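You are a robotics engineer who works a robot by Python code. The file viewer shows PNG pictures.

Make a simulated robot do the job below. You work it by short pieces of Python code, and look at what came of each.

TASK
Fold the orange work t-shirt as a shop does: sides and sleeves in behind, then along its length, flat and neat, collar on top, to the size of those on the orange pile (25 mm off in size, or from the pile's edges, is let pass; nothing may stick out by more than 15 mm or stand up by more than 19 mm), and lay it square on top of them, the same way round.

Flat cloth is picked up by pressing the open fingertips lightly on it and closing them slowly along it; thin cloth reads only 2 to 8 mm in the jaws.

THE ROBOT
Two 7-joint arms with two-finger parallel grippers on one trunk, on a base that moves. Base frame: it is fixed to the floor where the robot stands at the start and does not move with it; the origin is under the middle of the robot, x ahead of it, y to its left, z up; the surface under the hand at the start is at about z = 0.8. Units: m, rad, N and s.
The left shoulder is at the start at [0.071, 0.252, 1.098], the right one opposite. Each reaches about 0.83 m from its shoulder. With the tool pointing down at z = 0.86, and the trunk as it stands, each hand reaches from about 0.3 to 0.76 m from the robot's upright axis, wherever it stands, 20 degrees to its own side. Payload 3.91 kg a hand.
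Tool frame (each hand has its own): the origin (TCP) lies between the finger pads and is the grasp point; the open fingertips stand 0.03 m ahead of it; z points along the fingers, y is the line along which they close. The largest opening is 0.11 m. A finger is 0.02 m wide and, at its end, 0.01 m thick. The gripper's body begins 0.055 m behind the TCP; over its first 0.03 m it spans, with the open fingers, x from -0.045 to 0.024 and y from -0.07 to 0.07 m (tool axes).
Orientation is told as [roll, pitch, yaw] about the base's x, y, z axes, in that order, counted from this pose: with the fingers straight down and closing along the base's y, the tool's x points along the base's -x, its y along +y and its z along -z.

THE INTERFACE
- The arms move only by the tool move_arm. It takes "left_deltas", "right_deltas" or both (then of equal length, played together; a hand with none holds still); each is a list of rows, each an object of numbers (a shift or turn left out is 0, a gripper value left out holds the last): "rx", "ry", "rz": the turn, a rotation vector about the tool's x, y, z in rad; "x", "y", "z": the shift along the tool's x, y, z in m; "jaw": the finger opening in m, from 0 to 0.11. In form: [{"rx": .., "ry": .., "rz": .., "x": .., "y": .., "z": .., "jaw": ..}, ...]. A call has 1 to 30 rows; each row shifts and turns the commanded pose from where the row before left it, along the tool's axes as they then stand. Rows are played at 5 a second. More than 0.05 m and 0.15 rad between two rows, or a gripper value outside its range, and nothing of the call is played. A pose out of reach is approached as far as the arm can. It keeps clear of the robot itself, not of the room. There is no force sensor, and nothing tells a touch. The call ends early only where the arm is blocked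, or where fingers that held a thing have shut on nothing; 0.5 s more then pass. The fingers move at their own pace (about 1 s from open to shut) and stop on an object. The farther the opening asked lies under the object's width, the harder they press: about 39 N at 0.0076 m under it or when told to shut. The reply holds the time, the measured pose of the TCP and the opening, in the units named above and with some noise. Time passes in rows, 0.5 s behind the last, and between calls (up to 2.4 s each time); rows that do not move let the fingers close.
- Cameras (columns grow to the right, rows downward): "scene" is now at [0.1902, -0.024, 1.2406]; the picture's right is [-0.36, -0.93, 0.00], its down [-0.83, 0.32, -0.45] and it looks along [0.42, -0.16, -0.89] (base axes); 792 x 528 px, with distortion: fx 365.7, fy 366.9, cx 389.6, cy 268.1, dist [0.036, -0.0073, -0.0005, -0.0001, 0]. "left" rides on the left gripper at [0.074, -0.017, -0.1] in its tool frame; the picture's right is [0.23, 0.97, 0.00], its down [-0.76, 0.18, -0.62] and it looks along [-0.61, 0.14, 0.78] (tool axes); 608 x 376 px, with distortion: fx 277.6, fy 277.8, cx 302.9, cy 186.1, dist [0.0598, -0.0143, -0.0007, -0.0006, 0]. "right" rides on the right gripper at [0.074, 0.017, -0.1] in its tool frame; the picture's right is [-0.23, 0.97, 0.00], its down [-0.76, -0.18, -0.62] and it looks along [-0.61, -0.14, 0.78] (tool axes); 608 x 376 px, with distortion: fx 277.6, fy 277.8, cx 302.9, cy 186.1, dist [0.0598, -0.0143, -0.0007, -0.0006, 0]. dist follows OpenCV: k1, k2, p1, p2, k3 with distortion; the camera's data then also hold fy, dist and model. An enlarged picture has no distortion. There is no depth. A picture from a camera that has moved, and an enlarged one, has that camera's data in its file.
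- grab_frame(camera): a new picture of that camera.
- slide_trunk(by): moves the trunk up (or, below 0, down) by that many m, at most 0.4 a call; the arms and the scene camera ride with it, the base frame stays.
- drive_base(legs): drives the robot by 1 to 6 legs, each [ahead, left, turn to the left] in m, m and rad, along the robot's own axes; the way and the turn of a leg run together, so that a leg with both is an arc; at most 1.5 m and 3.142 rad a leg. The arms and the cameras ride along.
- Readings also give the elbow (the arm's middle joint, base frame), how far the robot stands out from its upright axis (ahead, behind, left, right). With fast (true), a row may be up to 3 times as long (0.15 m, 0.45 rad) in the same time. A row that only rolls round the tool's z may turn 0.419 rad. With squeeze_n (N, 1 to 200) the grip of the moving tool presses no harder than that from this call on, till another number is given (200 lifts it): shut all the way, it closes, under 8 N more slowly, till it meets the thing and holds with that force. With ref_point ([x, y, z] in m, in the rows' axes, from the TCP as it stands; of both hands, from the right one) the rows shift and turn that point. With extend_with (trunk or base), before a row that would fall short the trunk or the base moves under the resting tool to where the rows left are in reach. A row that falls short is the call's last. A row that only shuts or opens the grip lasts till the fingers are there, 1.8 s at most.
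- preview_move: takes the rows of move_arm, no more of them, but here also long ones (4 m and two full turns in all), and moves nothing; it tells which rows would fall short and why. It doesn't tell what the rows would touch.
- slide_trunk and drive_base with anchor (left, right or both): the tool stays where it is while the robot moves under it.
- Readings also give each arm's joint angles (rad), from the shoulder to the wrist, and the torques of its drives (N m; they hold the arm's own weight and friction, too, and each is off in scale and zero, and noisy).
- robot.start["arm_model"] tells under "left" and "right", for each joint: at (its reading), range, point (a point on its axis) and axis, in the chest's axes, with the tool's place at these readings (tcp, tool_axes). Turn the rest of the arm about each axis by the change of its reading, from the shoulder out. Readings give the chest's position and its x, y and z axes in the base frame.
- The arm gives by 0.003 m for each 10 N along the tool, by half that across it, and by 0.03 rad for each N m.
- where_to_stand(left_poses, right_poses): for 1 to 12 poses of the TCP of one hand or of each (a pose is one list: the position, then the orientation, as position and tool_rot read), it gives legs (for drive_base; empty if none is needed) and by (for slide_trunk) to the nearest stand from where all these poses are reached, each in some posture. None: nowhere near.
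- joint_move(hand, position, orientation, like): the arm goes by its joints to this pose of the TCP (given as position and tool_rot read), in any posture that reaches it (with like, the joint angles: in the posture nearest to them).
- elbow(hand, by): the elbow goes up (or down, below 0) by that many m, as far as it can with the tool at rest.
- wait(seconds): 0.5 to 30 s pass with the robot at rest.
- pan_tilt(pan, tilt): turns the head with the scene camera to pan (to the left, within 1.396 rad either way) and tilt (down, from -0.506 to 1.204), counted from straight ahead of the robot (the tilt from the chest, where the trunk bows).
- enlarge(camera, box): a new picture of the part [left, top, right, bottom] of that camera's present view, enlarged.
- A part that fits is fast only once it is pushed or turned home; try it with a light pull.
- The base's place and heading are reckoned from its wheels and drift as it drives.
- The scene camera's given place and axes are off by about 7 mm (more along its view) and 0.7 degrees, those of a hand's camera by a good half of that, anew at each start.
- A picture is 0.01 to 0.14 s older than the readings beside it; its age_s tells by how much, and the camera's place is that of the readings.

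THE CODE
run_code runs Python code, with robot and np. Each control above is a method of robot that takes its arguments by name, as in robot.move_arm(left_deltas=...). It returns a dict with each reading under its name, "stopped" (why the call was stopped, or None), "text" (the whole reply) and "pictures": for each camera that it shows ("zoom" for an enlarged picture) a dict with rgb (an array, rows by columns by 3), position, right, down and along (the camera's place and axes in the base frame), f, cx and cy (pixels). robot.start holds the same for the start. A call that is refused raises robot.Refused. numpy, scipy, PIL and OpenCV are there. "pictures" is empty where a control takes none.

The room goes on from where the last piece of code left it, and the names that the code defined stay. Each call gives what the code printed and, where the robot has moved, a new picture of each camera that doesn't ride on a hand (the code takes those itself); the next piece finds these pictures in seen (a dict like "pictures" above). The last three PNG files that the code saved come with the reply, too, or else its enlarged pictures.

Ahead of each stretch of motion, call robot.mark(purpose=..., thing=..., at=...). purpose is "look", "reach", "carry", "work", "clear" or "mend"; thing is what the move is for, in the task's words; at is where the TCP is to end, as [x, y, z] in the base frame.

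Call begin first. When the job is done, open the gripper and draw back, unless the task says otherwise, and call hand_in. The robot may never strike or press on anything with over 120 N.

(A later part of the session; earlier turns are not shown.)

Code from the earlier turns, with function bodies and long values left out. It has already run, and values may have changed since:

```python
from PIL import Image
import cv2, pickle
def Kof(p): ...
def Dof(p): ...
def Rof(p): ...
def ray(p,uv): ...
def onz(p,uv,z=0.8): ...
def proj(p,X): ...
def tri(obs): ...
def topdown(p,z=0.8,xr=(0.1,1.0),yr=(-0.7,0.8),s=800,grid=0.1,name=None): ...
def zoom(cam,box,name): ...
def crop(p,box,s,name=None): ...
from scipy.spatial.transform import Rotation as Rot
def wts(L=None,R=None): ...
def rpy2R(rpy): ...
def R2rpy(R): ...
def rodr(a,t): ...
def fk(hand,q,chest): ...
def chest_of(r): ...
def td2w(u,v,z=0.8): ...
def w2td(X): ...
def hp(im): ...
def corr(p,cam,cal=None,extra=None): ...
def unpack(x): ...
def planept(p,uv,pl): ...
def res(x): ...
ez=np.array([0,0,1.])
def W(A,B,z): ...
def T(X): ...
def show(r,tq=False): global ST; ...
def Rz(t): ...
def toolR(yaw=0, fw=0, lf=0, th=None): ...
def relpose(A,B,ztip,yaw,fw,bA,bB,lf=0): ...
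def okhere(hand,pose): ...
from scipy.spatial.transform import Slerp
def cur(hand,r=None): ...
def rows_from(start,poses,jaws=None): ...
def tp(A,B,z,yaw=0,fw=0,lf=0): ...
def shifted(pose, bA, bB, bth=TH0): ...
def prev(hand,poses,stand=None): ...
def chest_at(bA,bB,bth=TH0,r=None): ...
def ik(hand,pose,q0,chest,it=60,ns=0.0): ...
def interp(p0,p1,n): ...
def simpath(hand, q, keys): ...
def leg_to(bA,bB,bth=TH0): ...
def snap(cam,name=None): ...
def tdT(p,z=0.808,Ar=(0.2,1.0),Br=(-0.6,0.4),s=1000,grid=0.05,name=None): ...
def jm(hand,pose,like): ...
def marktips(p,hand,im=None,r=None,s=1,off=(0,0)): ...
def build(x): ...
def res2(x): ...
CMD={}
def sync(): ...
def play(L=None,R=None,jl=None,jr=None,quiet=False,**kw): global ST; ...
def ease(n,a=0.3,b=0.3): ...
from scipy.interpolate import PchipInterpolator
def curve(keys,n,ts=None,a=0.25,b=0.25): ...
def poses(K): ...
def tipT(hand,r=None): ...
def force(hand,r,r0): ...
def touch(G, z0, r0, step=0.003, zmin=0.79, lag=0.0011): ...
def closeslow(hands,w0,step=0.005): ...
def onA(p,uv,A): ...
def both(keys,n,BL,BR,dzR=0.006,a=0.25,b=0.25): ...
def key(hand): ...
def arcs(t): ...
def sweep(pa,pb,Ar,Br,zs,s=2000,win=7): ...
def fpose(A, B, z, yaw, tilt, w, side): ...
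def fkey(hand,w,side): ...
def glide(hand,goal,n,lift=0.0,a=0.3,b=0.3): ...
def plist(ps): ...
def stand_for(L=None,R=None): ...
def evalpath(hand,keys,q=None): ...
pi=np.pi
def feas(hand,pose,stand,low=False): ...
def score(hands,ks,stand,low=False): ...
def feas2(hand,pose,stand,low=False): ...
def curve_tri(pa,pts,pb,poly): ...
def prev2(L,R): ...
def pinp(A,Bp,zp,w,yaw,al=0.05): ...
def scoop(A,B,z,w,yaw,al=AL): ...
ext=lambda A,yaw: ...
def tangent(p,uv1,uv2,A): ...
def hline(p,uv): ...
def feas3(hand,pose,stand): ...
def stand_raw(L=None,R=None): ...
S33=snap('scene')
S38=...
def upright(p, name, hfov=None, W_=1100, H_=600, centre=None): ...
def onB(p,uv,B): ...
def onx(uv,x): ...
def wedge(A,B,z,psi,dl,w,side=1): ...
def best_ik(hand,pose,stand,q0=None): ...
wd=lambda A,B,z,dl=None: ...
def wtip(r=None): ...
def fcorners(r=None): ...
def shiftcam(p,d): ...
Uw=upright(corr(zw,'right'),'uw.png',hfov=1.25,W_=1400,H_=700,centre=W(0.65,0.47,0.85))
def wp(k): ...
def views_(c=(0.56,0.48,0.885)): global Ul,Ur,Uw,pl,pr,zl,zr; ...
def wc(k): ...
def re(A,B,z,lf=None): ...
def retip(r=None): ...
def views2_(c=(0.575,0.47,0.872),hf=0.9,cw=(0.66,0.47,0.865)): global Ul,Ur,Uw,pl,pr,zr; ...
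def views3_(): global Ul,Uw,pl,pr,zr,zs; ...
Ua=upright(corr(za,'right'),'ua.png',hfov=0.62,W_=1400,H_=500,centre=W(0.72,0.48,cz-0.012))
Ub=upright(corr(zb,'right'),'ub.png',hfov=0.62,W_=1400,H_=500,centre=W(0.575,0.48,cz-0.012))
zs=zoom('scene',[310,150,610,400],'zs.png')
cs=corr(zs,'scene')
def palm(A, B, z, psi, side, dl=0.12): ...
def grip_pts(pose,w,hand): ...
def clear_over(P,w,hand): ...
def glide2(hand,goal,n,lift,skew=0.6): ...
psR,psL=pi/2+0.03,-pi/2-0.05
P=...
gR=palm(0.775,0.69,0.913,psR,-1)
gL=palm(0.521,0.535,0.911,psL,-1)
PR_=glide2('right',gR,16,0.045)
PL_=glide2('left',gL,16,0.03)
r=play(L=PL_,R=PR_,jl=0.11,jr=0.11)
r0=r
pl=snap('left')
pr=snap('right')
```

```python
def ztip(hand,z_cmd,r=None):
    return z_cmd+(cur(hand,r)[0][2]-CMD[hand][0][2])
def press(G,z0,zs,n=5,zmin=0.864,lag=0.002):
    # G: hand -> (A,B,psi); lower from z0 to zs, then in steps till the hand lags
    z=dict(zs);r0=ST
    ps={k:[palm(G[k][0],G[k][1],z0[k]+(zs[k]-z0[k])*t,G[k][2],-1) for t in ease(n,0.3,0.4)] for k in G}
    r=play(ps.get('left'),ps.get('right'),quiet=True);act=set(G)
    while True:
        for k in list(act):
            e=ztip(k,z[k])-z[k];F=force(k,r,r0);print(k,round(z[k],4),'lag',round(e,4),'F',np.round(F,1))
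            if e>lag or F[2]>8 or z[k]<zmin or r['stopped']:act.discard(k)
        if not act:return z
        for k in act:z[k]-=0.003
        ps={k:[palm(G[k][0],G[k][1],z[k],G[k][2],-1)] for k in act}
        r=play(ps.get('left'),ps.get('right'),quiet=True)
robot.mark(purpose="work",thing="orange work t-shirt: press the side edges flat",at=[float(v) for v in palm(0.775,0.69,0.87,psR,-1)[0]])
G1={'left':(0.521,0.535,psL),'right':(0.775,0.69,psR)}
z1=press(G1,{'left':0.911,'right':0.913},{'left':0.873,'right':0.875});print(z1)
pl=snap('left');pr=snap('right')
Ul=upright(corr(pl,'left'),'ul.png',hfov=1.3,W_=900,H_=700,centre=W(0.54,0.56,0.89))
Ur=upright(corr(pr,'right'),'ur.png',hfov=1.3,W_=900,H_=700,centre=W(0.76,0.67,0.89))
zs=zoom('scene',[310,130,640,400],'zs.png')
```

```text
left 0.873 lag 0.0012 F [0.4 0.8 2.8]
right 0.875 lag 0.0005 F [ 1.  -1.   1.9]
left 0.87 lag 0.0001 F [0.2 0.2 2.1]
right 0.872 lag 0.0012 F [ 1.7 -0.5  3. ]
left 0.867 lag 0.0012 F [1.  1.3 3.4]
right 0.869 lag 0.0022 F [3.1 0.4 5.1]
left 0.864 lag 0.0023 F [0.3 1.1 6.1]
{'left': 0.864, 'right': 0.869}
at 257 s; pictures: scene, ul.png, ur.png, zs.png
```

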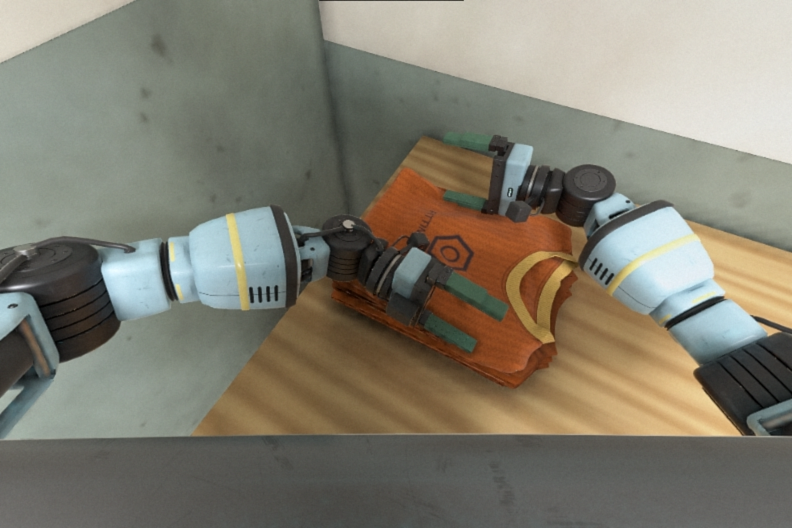

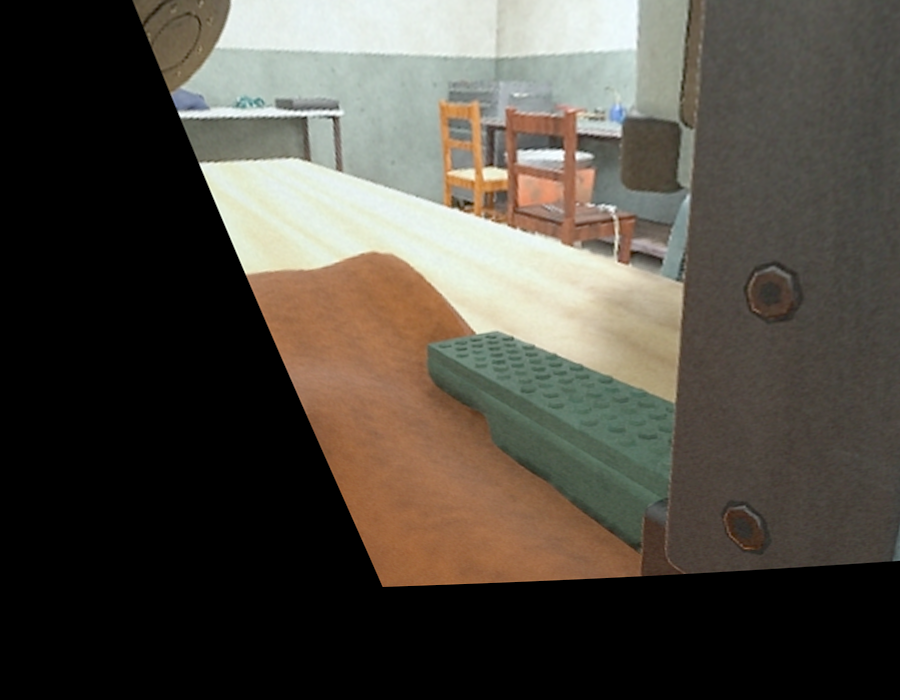

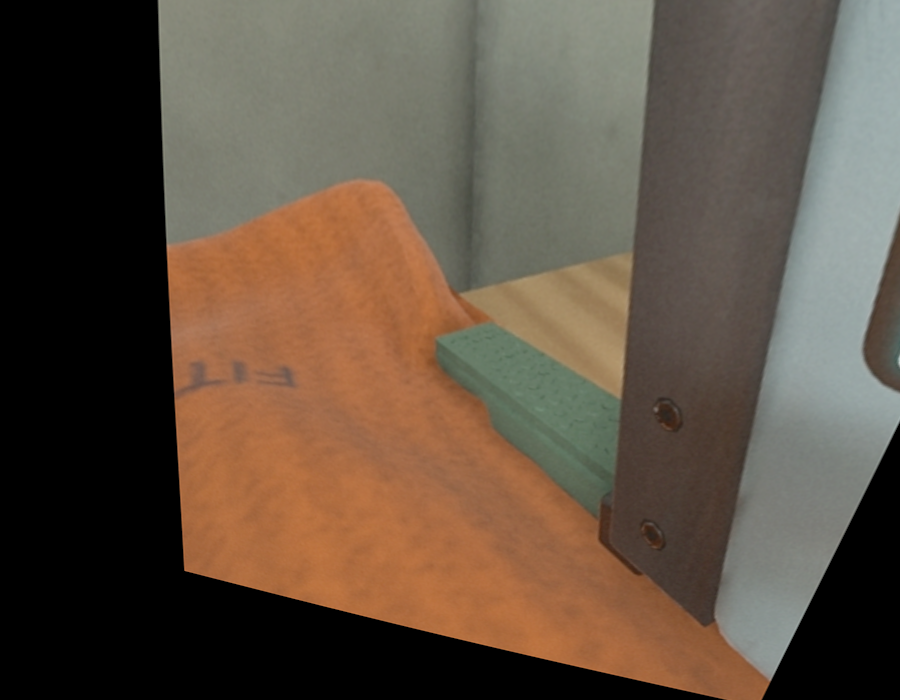

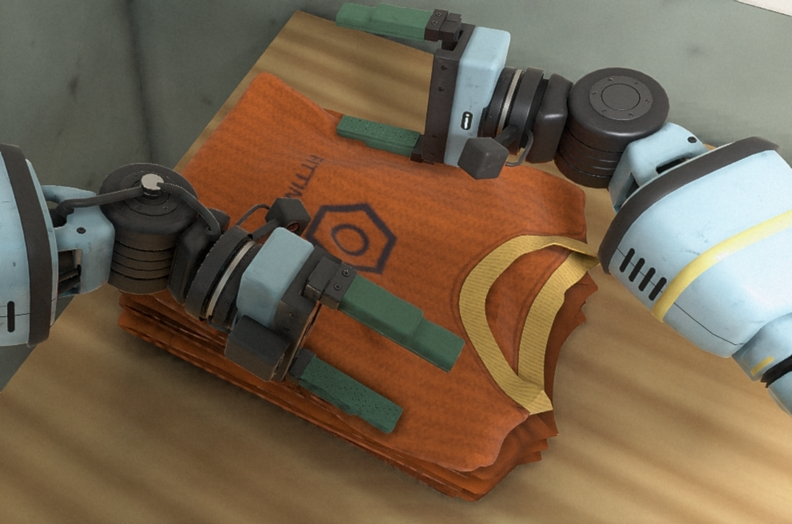

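```python
DLS={'left':0.12,'right':0.12}
def hop(G0,z0,G1,z1,dl0,dl1,top=0.912,n=11):
    out={}
    for k in G1:
        KK=np.array([(G0[k][0],G0[k][1],z0[k],G0[k][2],dl0[k]),(G0[k][0],G0[k][1],0.895,G0[k][2],dl0[k]),((G0[k][0]+G1[k][0])/2,(G0[k][1]+G1[k][1])/2,top,G1[k][2],(dl0[k]+dl1[k])/2),(G1[k][0],G1[k][1],top-0.006,G1[k][2],dl1[k]),(G1[k][0],G1[k][1],z1[k],G1[k][2],dl1[k])])
        K=PchipInterpolator([0,0.18,0.42,0.66,1],KK)(np.linspace(0,1,n+1)[1:])
        out[k]=[palm(a,b,c,d,-1,e) for a,b,c,d,e in K]
    return out
def settle(G,z,dl,r0,zmin=0.863,lag=0.002):
    act=set(G);z=dict(z);r=ST
    while True:
        for k in list(act):
            e=ztip(k,z[k])-z[k];F=force(k,r,r0);print(k,round(z[k],4),'lag',round(e,4),'F',np.round(F,1))
            if e>lag or z[k]<zmin or r['stopped']:act.discard(k)
        if not act:return z
        for k in act:z[k]-=0.003
        ps={k:[palm(G[k][0],G[k][1],z[k],G[k][2],-1,dl[k])] for k in act}
        r=play(ps.get('left'),ps.get('right'),quiet=True)
G2={'left':(0.527,0.675,psL),'right':(0.770,0.792,psR)};DL2={'left':0.12,'right':0.18}
zz={'left':0.869,'right':0.873}
H=hop(G1,z1,G2,zz,DLS,DL2,top=0.916,n=13)
print(prev2(H['left'],H['right'])[:200])
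robot.mark(purpose="work",thing="orange work t-shirt: press the side edges flat",at=[float(v) for v in H['right'][-1][0]])
r=play(H['left'],H['right'],quiet=True)
z2_=settle(G2,zz,DL2,r0);print(z2_)
pl=snap('left');pr=snap('right')
Ul=upright(corr(pl,'left'),'ul.png',hfov=1.3,W_=900,H_=700,centre=W(0.54,0.66,0.89))
Ur=upright(corr(pr,'right'),'ur.png',hfov=1.3,W_=900,H_=700,centre=W(0.76,0.77,0.89))
zs=zoom('scene',[310,130,640,400],'zs.png')
```

```text
every row is in reach
left 0.869 lag 0.001 F [ 2.  -2.4  0.4]
right 0.873 lag 0.0012 F [ -3.6 -12.1   3.2]
left 0.866 lag 0.0018 F [ 0.4 -1.1  3.2]
right 0.87 lag 0.0022 F [ -2.3 -11.2   5.8]
left 0.863 lag 0.0029 F [ 1.5 -1.   6.7]
{'left': 0.863, 'right': 0.87}
at 261 s; pictures: scene, ul.png, ur.png, zs.png
```

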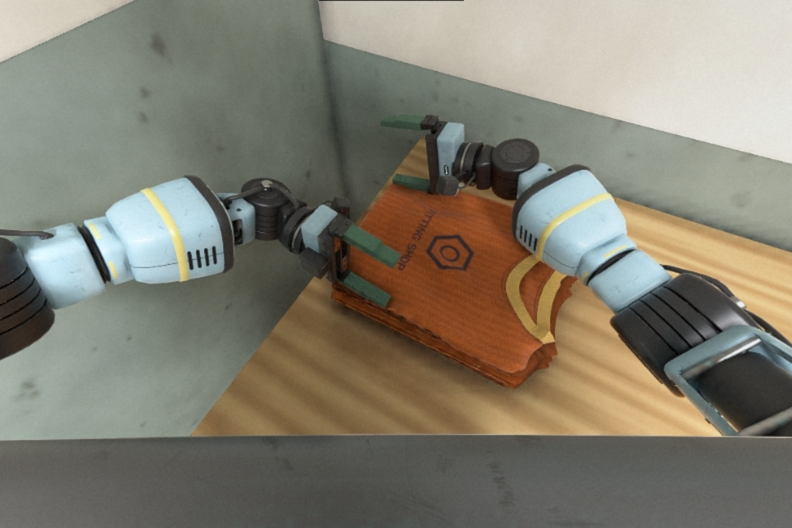

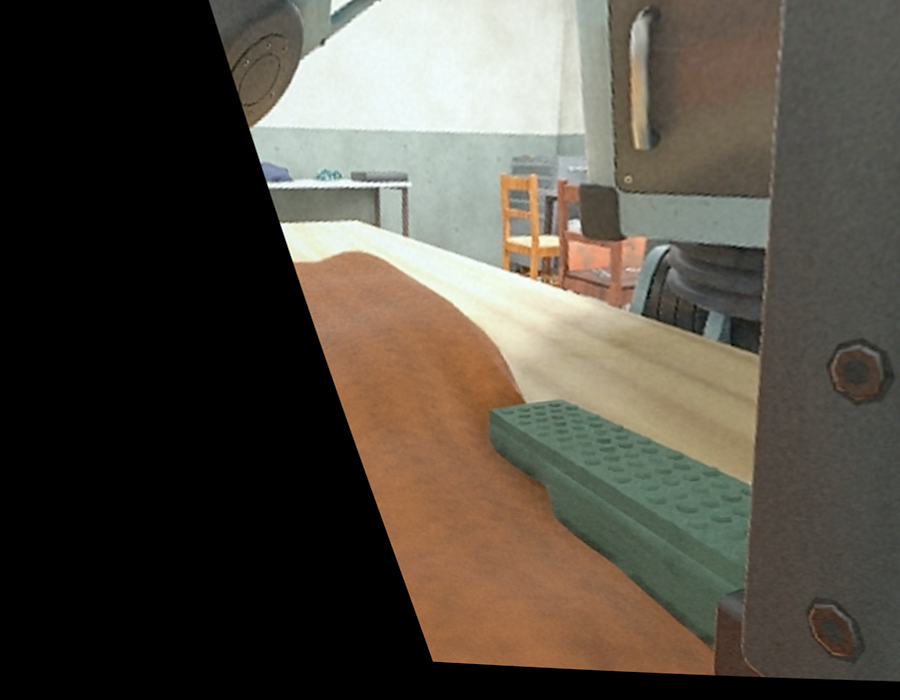

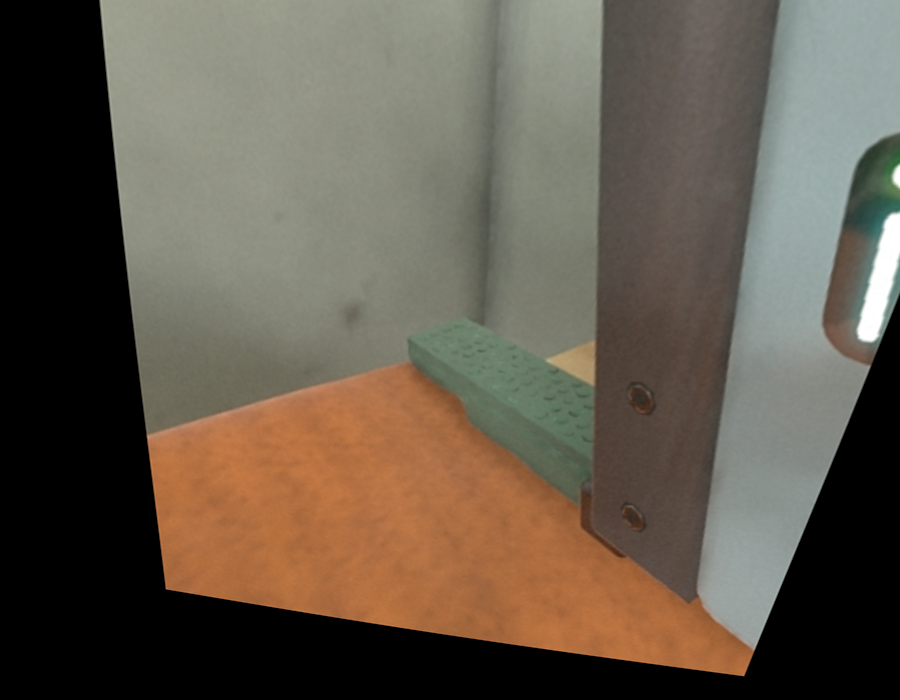

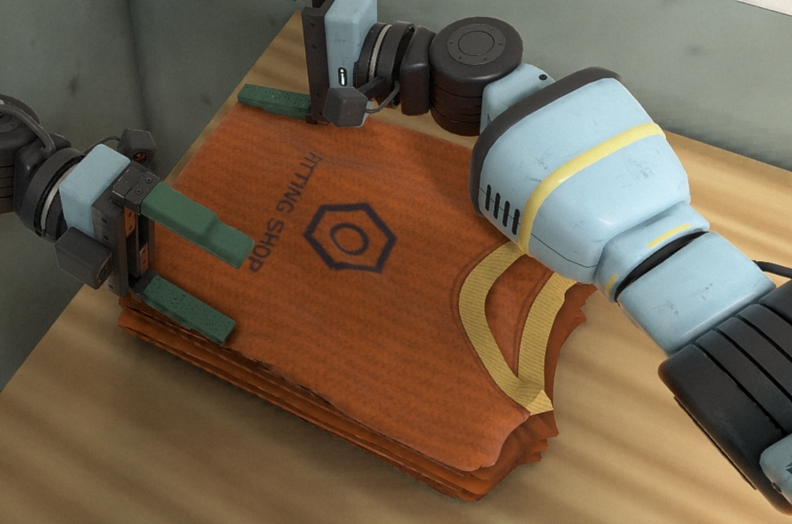

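```python
up={k:[palm(G2[k][0],G2[k][1],z2_[k]+(0.915-z2_[k])*t,G2[k][2],-1,DL2[k]) for t in (0.15,0.55,1.0)] for k in G2}
sv=dict(CMD);CMD['left']=up['left'][-1];CMD['right']=up['right'][-1]
gR=re(0.66,0.385,0.897)
p0,R0_=CMD['right'];sl=Slerp([0,1],Rot.from_matrix([R0_,gR[1]]))
PR_=up['right']+[(p0+(gR[0]-p0)*t+ez*0.05*np.sin(np.pi*min(t,1)**1.5),sl(min(t,1)).as_matrix()) for t in ease(17,0.12,0.25)]
PL_=up['left']+glide('left',palm(0.49,0.66,0.95,psL+0.2,-1,0.2),17,a=0.05,b=0.8)
CMD.update(sv)
print(clear_over(PR_,0.11,'right'));print(prev2(PL_,PR_)[:200])
print(max(np.linalg.norm(a[0]-b[0]) for a,b in zip([CMD['right']]+PR_[:-1],PR_)))
```

```text
[np.float64(0.876), np.float64(0.894), np.float64(0.915), np.float64(0.913), np.float64(0.912), np.float64(0.914), np.float64(0.916), np.float64(0.921), np.float64(0.926), np.float64(0.931), np.float64(0.936), np.float64(0.939), np.float64(0.941), np.float64(0.939), np.float64(0.934), np.float64(0.926), np.float64(0.917), None, None, None]
every row is in reach
0.03259355344234843
at 261 s; pictures: scene
```

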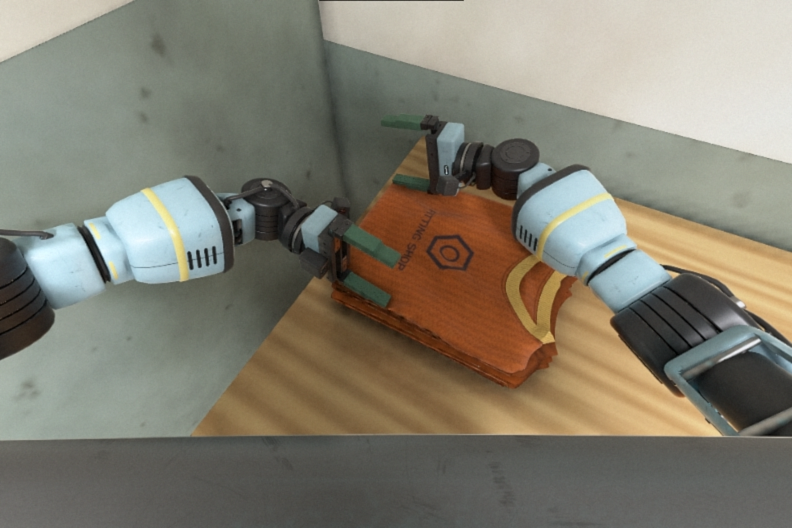

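```python
up={k:[palm(G2[k][0],G2[k][1],z2_[k]+(0.925-z2_[k])*t,G2[k][2],-1,DL2[k]) for t in (0.15,0.55,1.0)] for k in G2}
sv=dict(CMD);CMD['left']=up['left'][-1];CMD['right']=up['right'][-1]
p0,R0_=CMD['right'];sl=Slerp([0,1],Rot.from_matrix([R0_,gR[1]]))
PR_=up['right']+[(p0+(gR[0]-p0)*t+ez*0.045*np.sin(np.pi*min(t,1)**1.5),sl(min(t,1)).as_matrix()) for t in ease(17,0.12,0.25)]
PL_=up['left']+glide('left',palm(0.49,0.66,0.95,psL+0.2,-1,0.2),17,a=0.05,b=0.8)
CMD.update(sv)
robot.mark(purpose="clear",thing="orange work t-shirt",at=[float(v) for v in gR[0]])
r=play(PL_,PR_)
def sil():
    global pr,Ua,Ub,Uw,zs
    pr=snap('right');cr=corr(pr,'right');cz=np.array(cr['position'])[2];print(np.round(T(np.array(cr['position'])),4))
    za=zoom('right',[140,60,330,178],'za.png');zb=zoom('right',[300,20,490,138],'zb.png')
    Ua=upright(corr(za,'right'),None,hfov=0.62,W_=1400,H_=500,centre=W(0.72,0.48,cz-0.012))
    Ub=upright(corr(zb,'right'),None,hfov=0.62,W_=1400,H_=500,centre=W(0.575,0.48,cz-0.012))
    ims=[]
    for U in(Ua,Ub):
        im=U['rgb'].copy();c=np.array(U['position']);al=np.array(U['along']);hz=proj(U,c+np.array([al[0],al[1],0]))[0][1]
        cv2.line(im,(0,int(hz)),(1400,int(hz)),(0,255,255),1);ims.append(im)
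    zs=zoom('scene',[310,150,610,400],'zs.png')
    tdT(corr(zs,'scene'),z=0.885,Ar=(0.46,0.85),Br=(0.39,0.83),s=2400,grid=0.05,name='td.png')
    Image.fromarray(np.vstack(ims)).save('ua.png')
sil()
```

```text
t 265.7 stopped None base [0.197, 0.4565, 0.41] chest [0.2199, 0.4673, 1.2129] [0.8696, 0.3774, -0.3184]
  left ABz [0.4865 0.6768 1.0196] rot [1.37, -0.005, -3.074] w 0.11 q [1.553, 0.75, -1.585, 1.841, -0.428, 0.78, -0.03] 
  right ABz [0.66   0.3618 0.9191] rot [-0.012, -1.129, 1.494] w 0.11 q [-0.117, 1.227, 0.03, 1.95, 2.299, -0.688, -1.454] 
[0.641  0.233  0.8958]
at 266 s; pictures: scene, zs.png, td.png, ua.png
```

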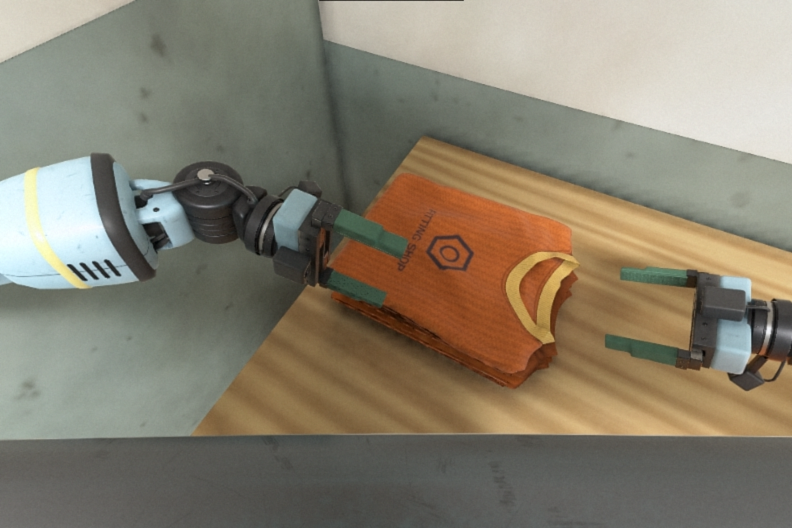

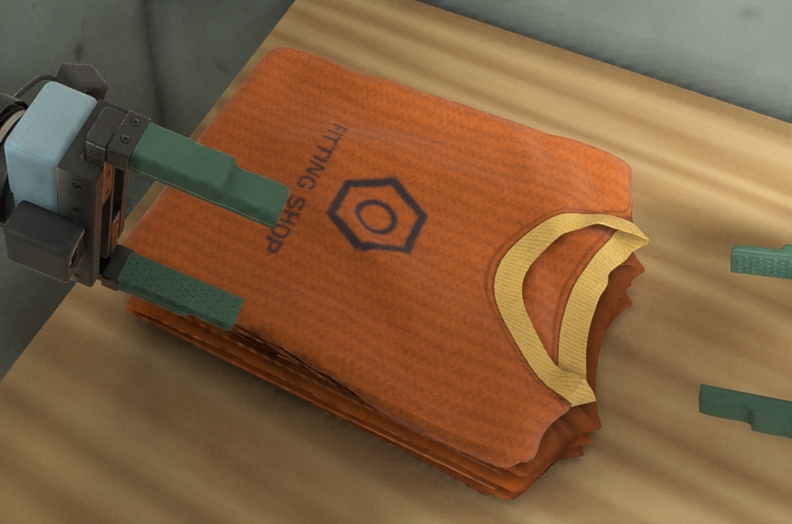

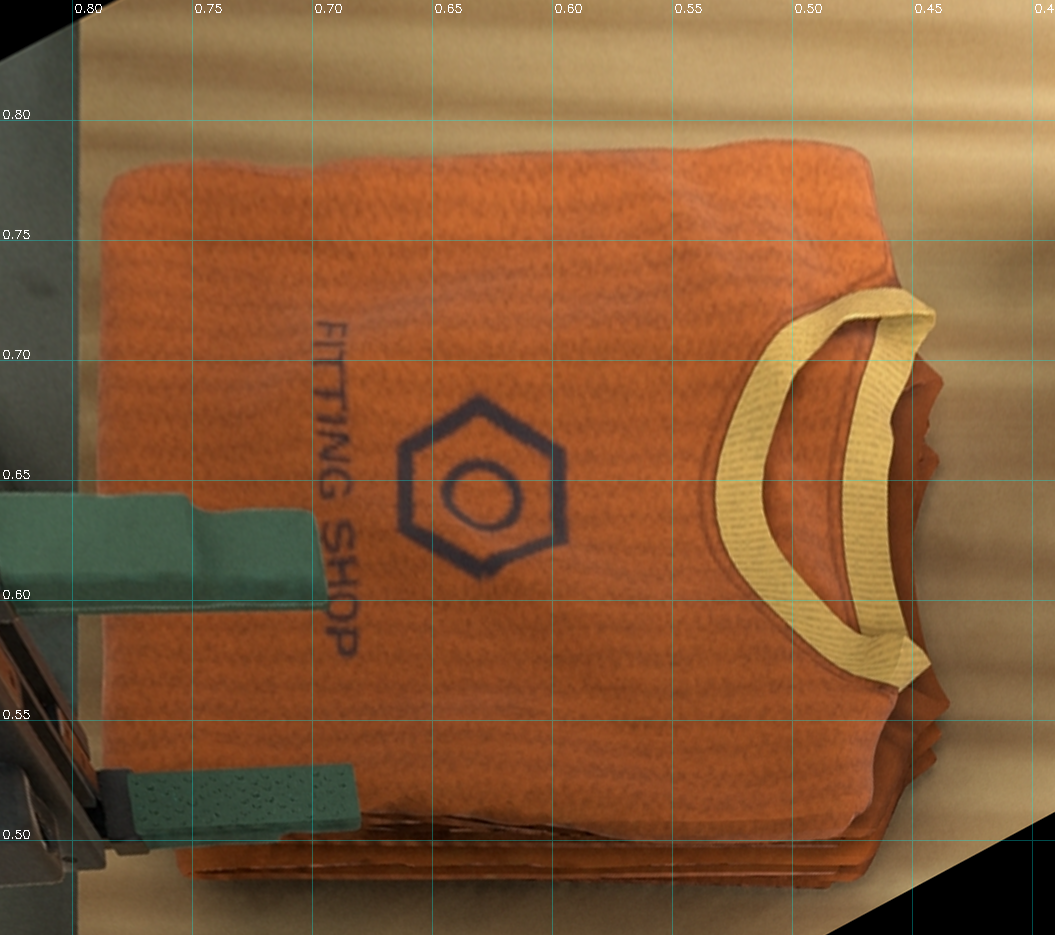

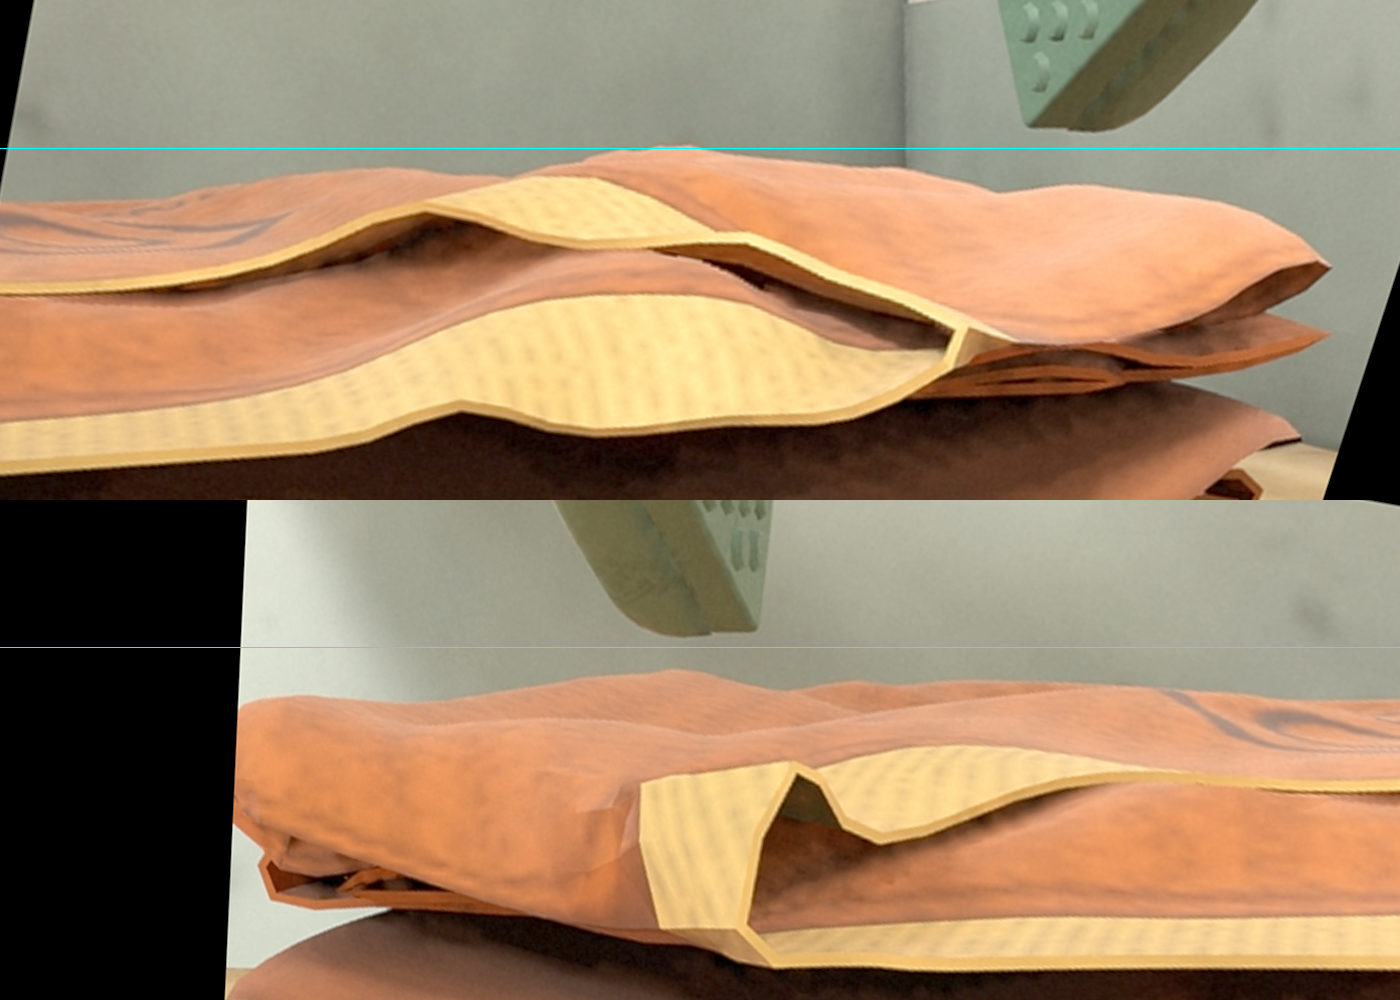

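```python
gR2=palm(0.786,0.712,0.913,psR,-1,0.16)
PR_=glide2('right',gR2,16,0.045)
PR_+=[palm(0.786,0.712,0.913+(0.874-0.913)*t,psR,-1,0.16) for t in ease(4,0.2,0.4)]
PL_=glide('left',palm(0.385,0.66,0.975,psL+0.55,-1,0.35),20)
print(clear_over(PR_,0.11,'right'));tx=prev2(PL_,PR_);print(tx[:200])
if tx.startswith('every'):
    robot.mark(purpose="work",thing="orange work t-shirt: press the far edge flat",at=[float(v) for v in PR_[-1][0]])
    r=play(PL_,PR_,quiet=True)
    G3={'right':(0.786,0.712,psR)}
    z3=settle(G3,{'right':0.874},{'right':0.16},r,zmin=0.866,lag=0.0025);print(z3)
    pr=snap('right');Ur=upright(corr(pr,'right'),'ur.png',hfov=1.3,W_=900,H_=700,centre=W(0.77,0.70,0.89))
    zs=zoom('scene',[310,130,640,400],'zs.png')
```

```text
[None, None, np.float64(0.928), np.float64(0.933), np.float64(0.935), np.float64(0.935), np.float64(0.933), np.float64(0.93), np.float64(0.927), np.float64(0.923), np.float64(0.92), np.float64(0.917), np.float64(0.915), np.float64(0.913), np.float64(0.913), np.float64(0.913), np.float64(0.904), np.float64(0.891), np.float64(0.879), np.float64(0.874)]
every row is in reach
right 0.874 lag 0.0001 F [0. 0. 0.]
right 0.871 lag 0.001 F [1.1 0.4 2.1]
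right 0.868 lag 0.0029 F [2.  1.7 4.8]
{'right': 0.868}
at 271 s; pictures: scene, ur.png, zs.png
```

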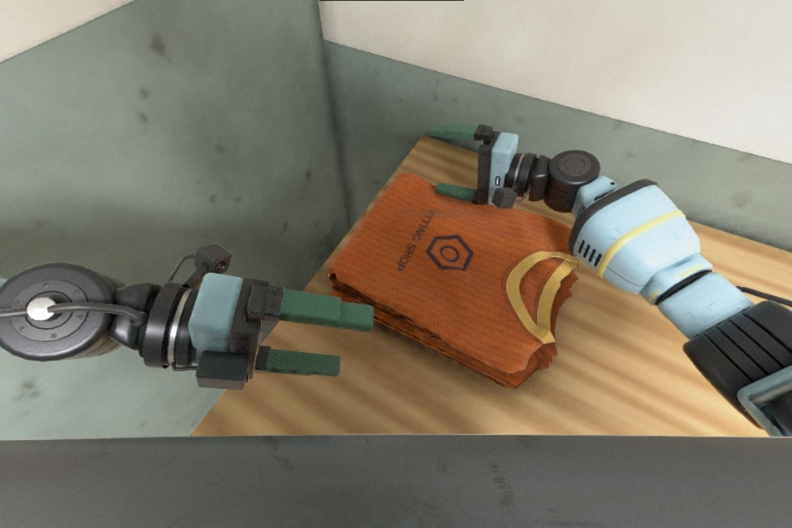

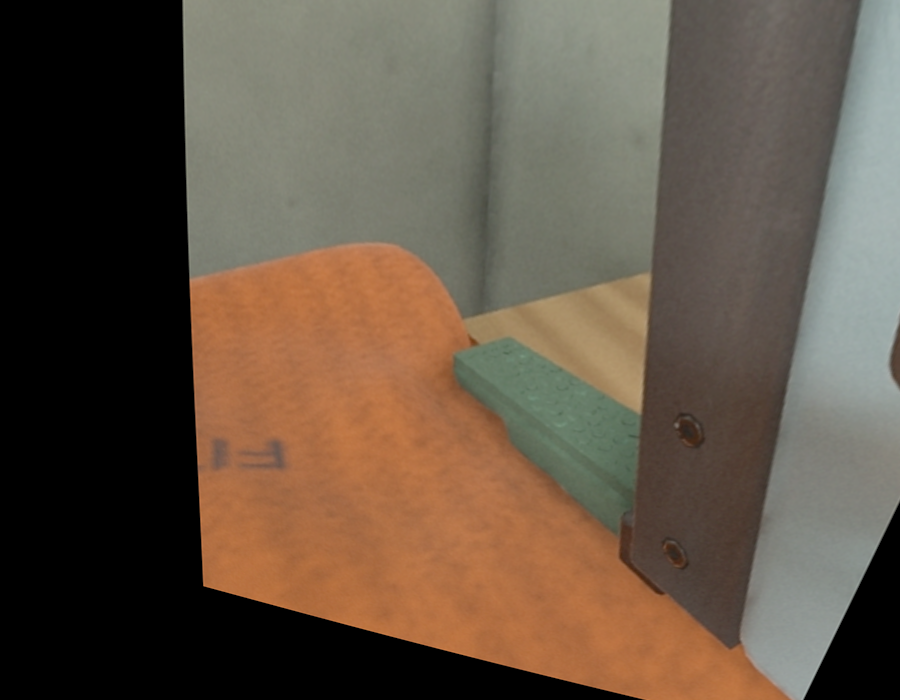

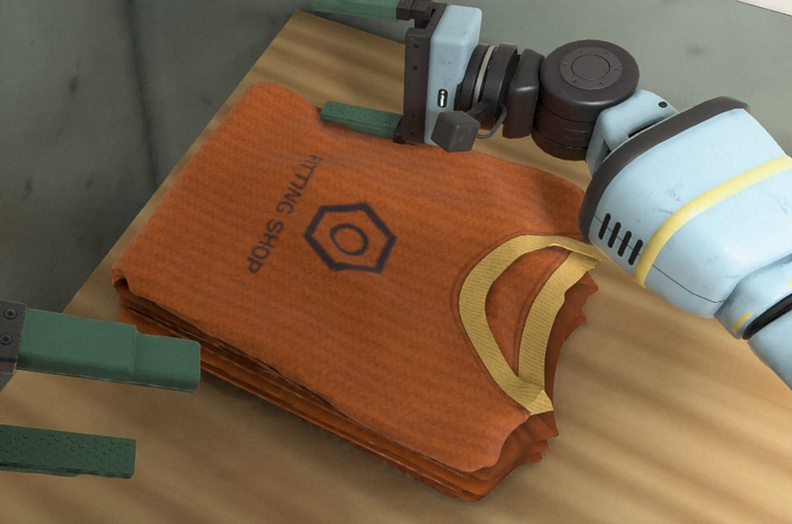

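```python
upR=[palm(0.786,0.712,z3['right']+(0.925-z3['right'])*t,psR,-1,0.16) for t in (0.15,0.55,1.0)]
gR=re(0.815,0.31,0.897)
p0,R0_=upR[-1];sl=Slerp([0,1],Rot.from_matrix([R0_,gR[1]]))
PR_=upR+[(p0+(gR[0]-p0)*t+ez*0.04*np.sin(np.pi*min(t,1)**1.2),sl(min(t,1)).as_matrix()) for t in ease(17,0.12,0.25)]
print(clear_over(PR_,0.11,'right'));tx=prev('right',PR_);print(tx[:200])
if tx.startswith('every'):
    robot.mark(purpose="clear",thing="orange work t-shirt",at=[float(v) for v in gR[0]])
    r=play(R=PR_)
    pr=snap('right');cr=corr(pr,'right');cz=np.array(cr['position'])[2];print(np.round(T(np.array(cr['position'])),4))
    ims=[]
    for c in((0.75,0.50),(0.585,0.50)):
        uv=proj(cr,W(c[0],c[1],0.875))[0];x0=int(np.clip(uv[0]-90,0,428));y0=int(max(0,uv[1]-56))
        za=zoom('right',[x0,y0,x0+180,y0+112],'za.png')
        U=upright(corr(za,'right'),None,hfov=0.55,W_=1400,H_=600,centre=W(c[0],c[1],cz-0.02))
        im=U['rgb'].copy();cc=np.array(U['position']);al=np.array(U['along']);hz=proj(U,cc+np.array([al[0],al[1],0]))[0][1]
        cv2.line(im,(0,int(hz)),(1400,int(hz)),(0,255,255),1);ims.append(im);print(hz,U['f'])
        if c[0]>0.7:Ua=U
        else:Ub=U
    zs=zoom('scene',[310,150,610,400],'zs.png')
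    tdT(corr(zs,'scene'),z=0.883,Ar=(0.46,0.85),Br=(0.39,0.83),s=2400,grid=0.05,name='td.png')
    Image.fromarray(np.vstack(ims)).save('ua.png')
```

```text
[np.float64(0.876), np.float64(0.899), np.float64(0.925), np.float64(0.924), np.float64(0.924), np.float64(0.926), np.float64(0.928), np.float64(0.941), np.float64(0.97), np.float64(1.023), np.float64(1.026), np.float64(1.015), np.float64(1.002), np.float64(0.986), None, None, None, None, None, None]
every row is in reach
t 275.4 stopped None base [0.197, 0.4565, 0.41] chest [0.2203, 0.4674, 1.2118] [0.8687, 0.377, -0.3211]
  left ABz [0.3812 0.6653 1.0426] rot [1.223, -0.004, -2.726] w 0.11 q [2.009, 1.045, -2.117, 2.489, -0.74, 0.087, 0.382] 
  right ABz [0.8149 0.2865 0.9188] rot [-0.002, -1.135, 1.485] w 0.11 q [0.602, 1.073, -0.272, 1.199, 2.265, -1.248, -1.573] 
[0.7959 0.1579 0.8949]
156.24562778359876 2480.9620240667596
176.53013565836136 2480.9620240667596
at 275 s; pictures: scene, zs.png, td.png, ua.png
```

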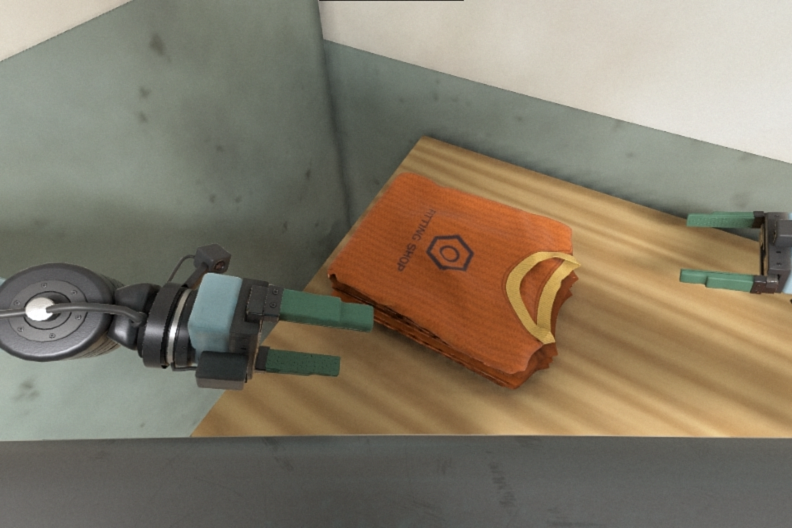

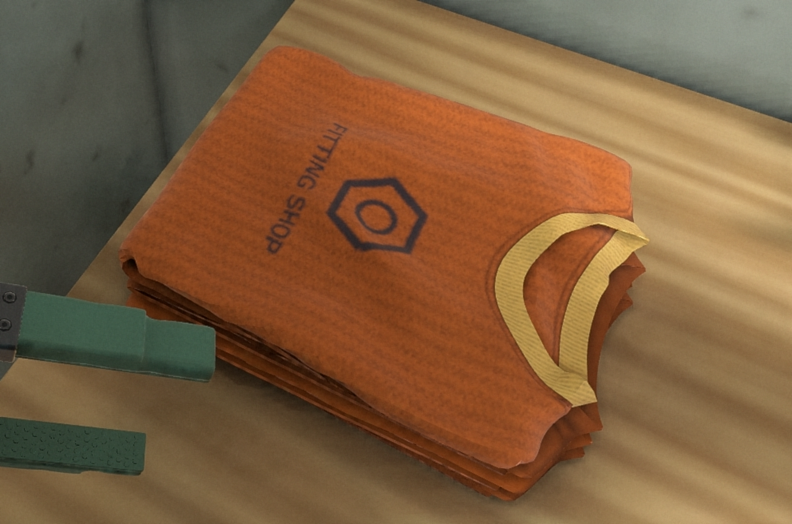

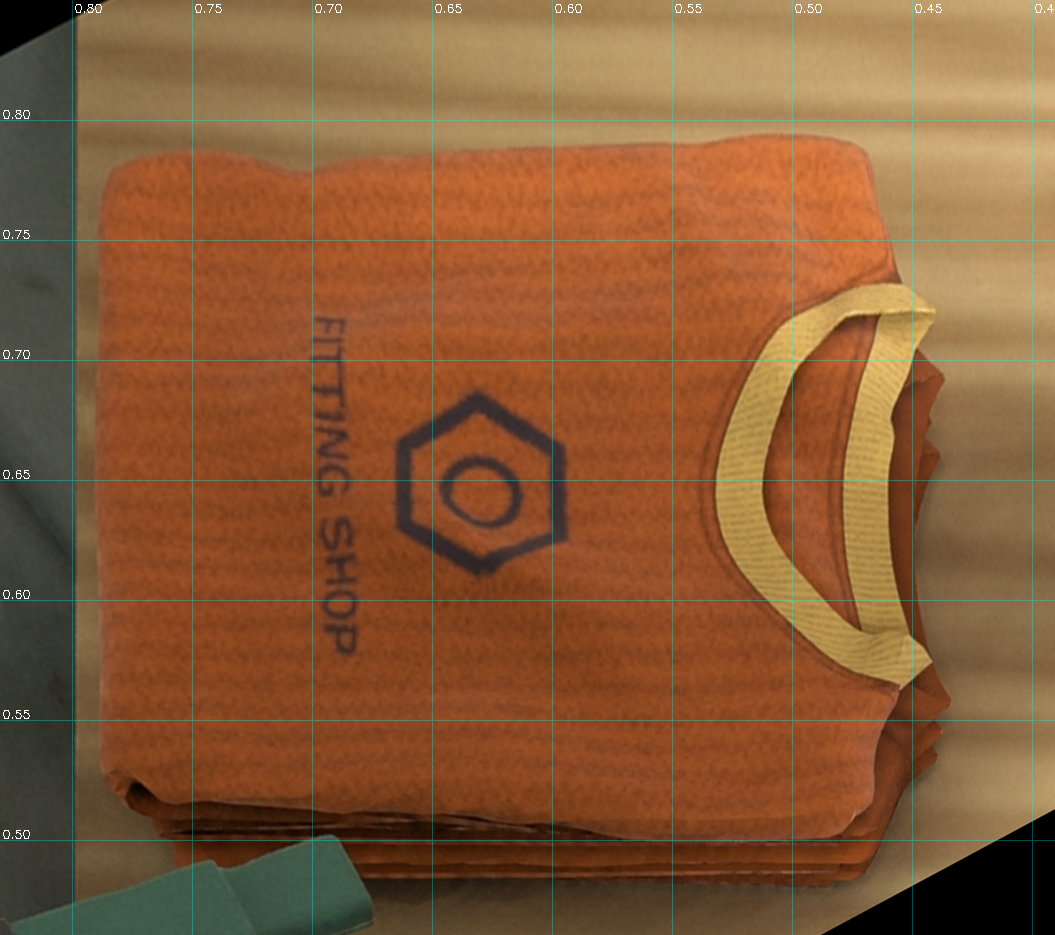

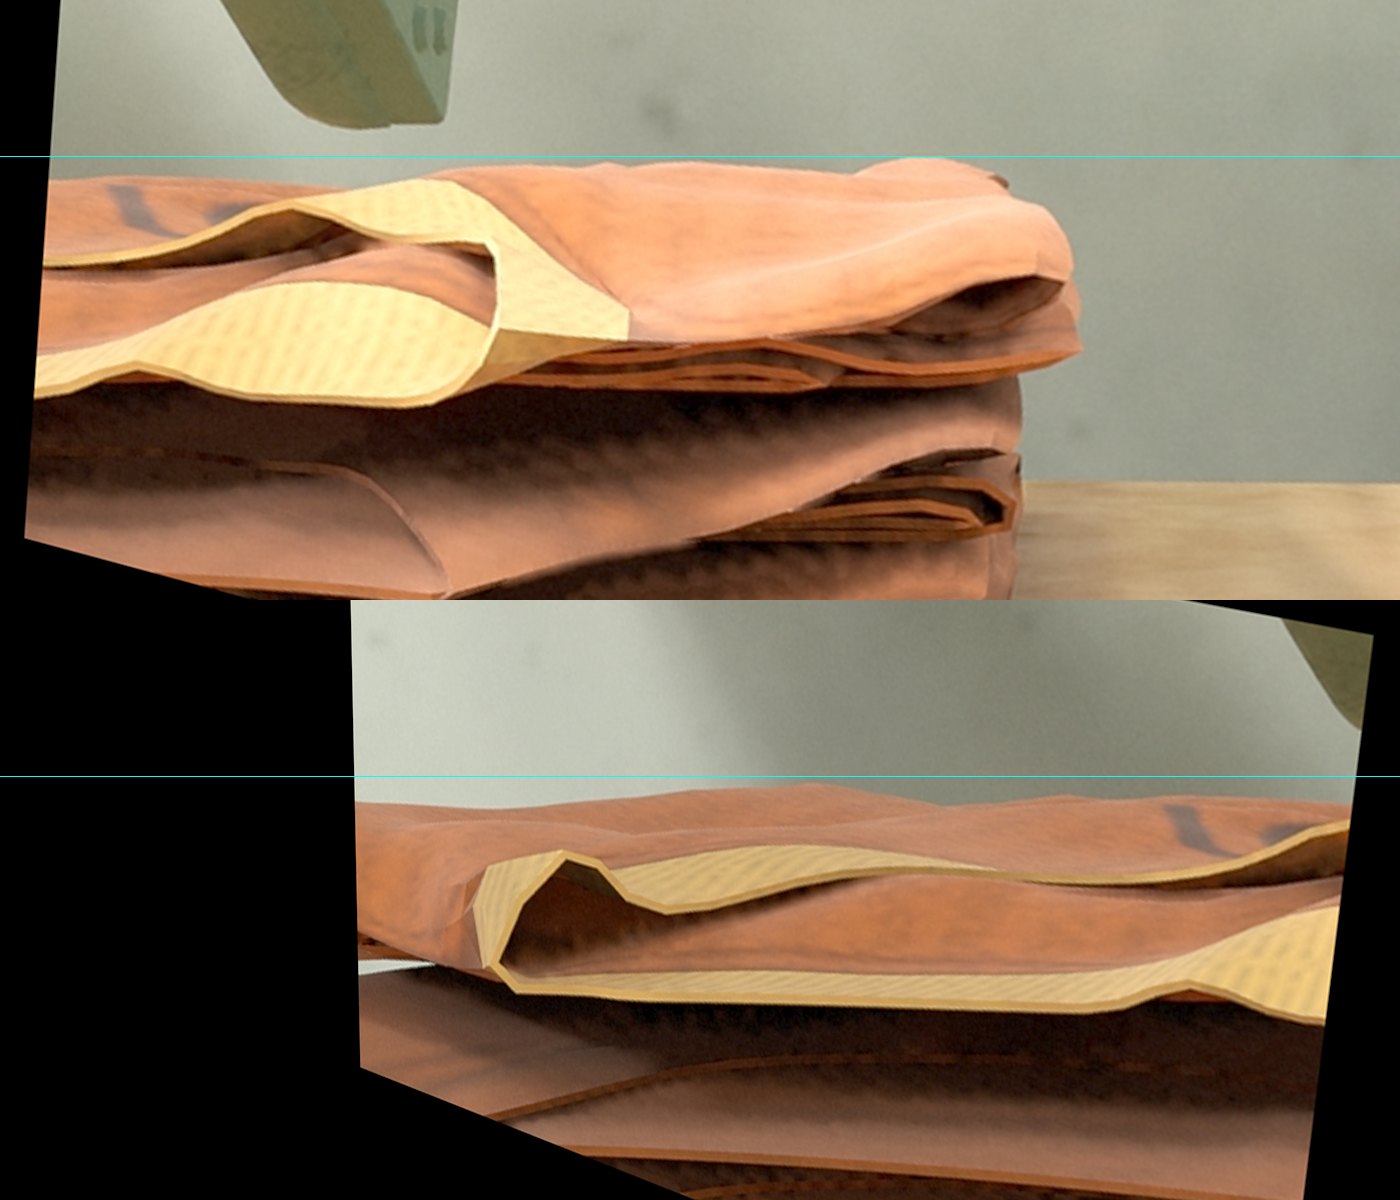

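```python
cs2=corr(zs,'scene')
for nm,a,Bv in [('far hem corner',(1083,350),0.487),('far shoulder',(1073,270),0.49),('pile far edge',(1022,410),0.49),('hem underside',(800,392),0.487),('far fold corner top',(920,157),0.76),('hump',(690,162),0.56)]:
    print(nm,np.round(onB(Ua,a,Bv),4))
for nm,uv,zz_ in [('near shoulder',(500,467),0.879),('near fold corner',(122,258),0.881),('fold mid',(192,140),0.882),('collar near tip',(596,402),0.863),('collar far tip',(649,240),0.868),('pile near edge (top shirt)',(480,472),0.853),('pile collar near tip',(598,429),0.846),('pile collar far tip',(646,270),0.846)]:
    print(nm,np.round(T(onz(cs2,uv,zz_)),3))
now=snap('scene')
a=S38['rgb'];print(np.round(proj(corr(S38,'scene'),onz(cs2,(646,270),0.846))),np.round(proj(corr(now,'scene'),onz(cs2,(646,270),0.846))))
A_=tdT(corr(S38,'scene'),z=0.83,Ar=(0.46,0.85),Br=(0.39,0.83),s=1500,grid=0.05);B_=tdT(corr(now,'scene'),z=0.83,Ar=(0.46,0.85),Br=(0.39,0.83),s=1500,grid=0.05)
Image.fromarray(np.hstack([A_,B_])).save('cmp.png');print(ST['left_width'],ST['right_width'])
```

```text
far hem corner [0.8026 0.487  0.8695]
far shoulder [0.8012 0.49   0.8799]
pile far edge [0.7946 0.49   0.8612]
hem underside [0.7652 0.487  0.8635]
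far fold corner top [0.7688 0.76   0.8947]
hump [0.7403 0.56   0.894 ]
near shoulder [0.504 0.483 0.879]
near fold corner [0.522 0.782 0.881]
fold mid [0.646 0.795 0.882]
collar near tip [0.585 0.438 0.863]
collar far tip [0.734 0.437 0.868]
pile near edge (top shirt) [0.506 0.491 0.853]
pile collar near tip [0.576 0.428 0.846]
pile collar far tip [0.723 0.428 0.846]
[[588. 289.]] [[579. 279.]]
0.11 0.11
at 275 s; pictures: cmp.png
```

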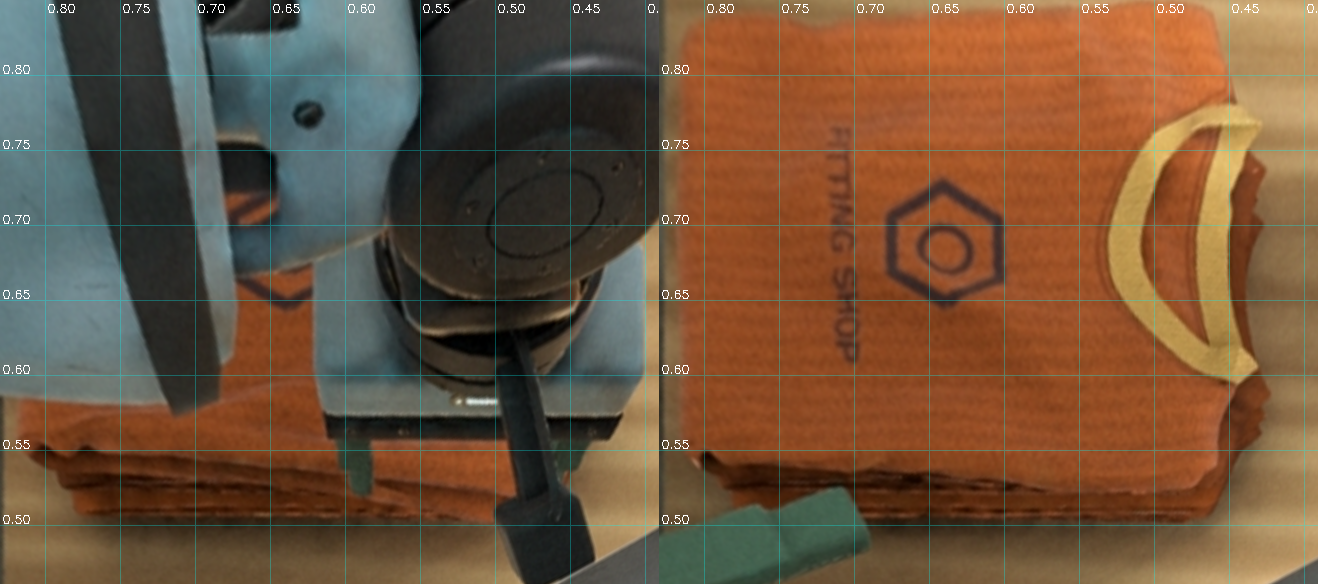

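```python
zc=zoom('scene',[318,255,378,315],'zc.png');czc=corr(zc,'scene')
im=zc['rgb'].copy()
for Bv,col in((0.77,(0,255,0)),(0.78,(0,255,255)),(0.79,(255,255,0)),(0.80,(255,0,255))):
    a,b=proj(czc,[W(0.517,Bv,0.80),W(0.517,Bv,0.89)]);cv2.line(im,tuple(int(v) for v in a),tuple(int(v) for v in b),col,1)
for zz_ in(0.80,0.82,0.84,0.86,0.88):
    a,b=proj(czc,[W(0.517,0.765,zz_),W(0.517,0.805,zz_)]);cv2.line(im,tuple(int(v) for v in a),tuple(int(v) for v in b),(255,255,255),1)
Image.fromarray(cv2.resize((255*(im/255.)**0.7).astype(np.uint8),None,fx=1.6,fy=1.6)).save('zc.png')
tdT(corr(S33,'scene'),z=0.856,Ar=(0.46,0.85),Br=(0.39,0.83),s=2000,grid=0.05,name='td0.png')
```

```text
at 275 s; pictures: zc.png, td0.png
```

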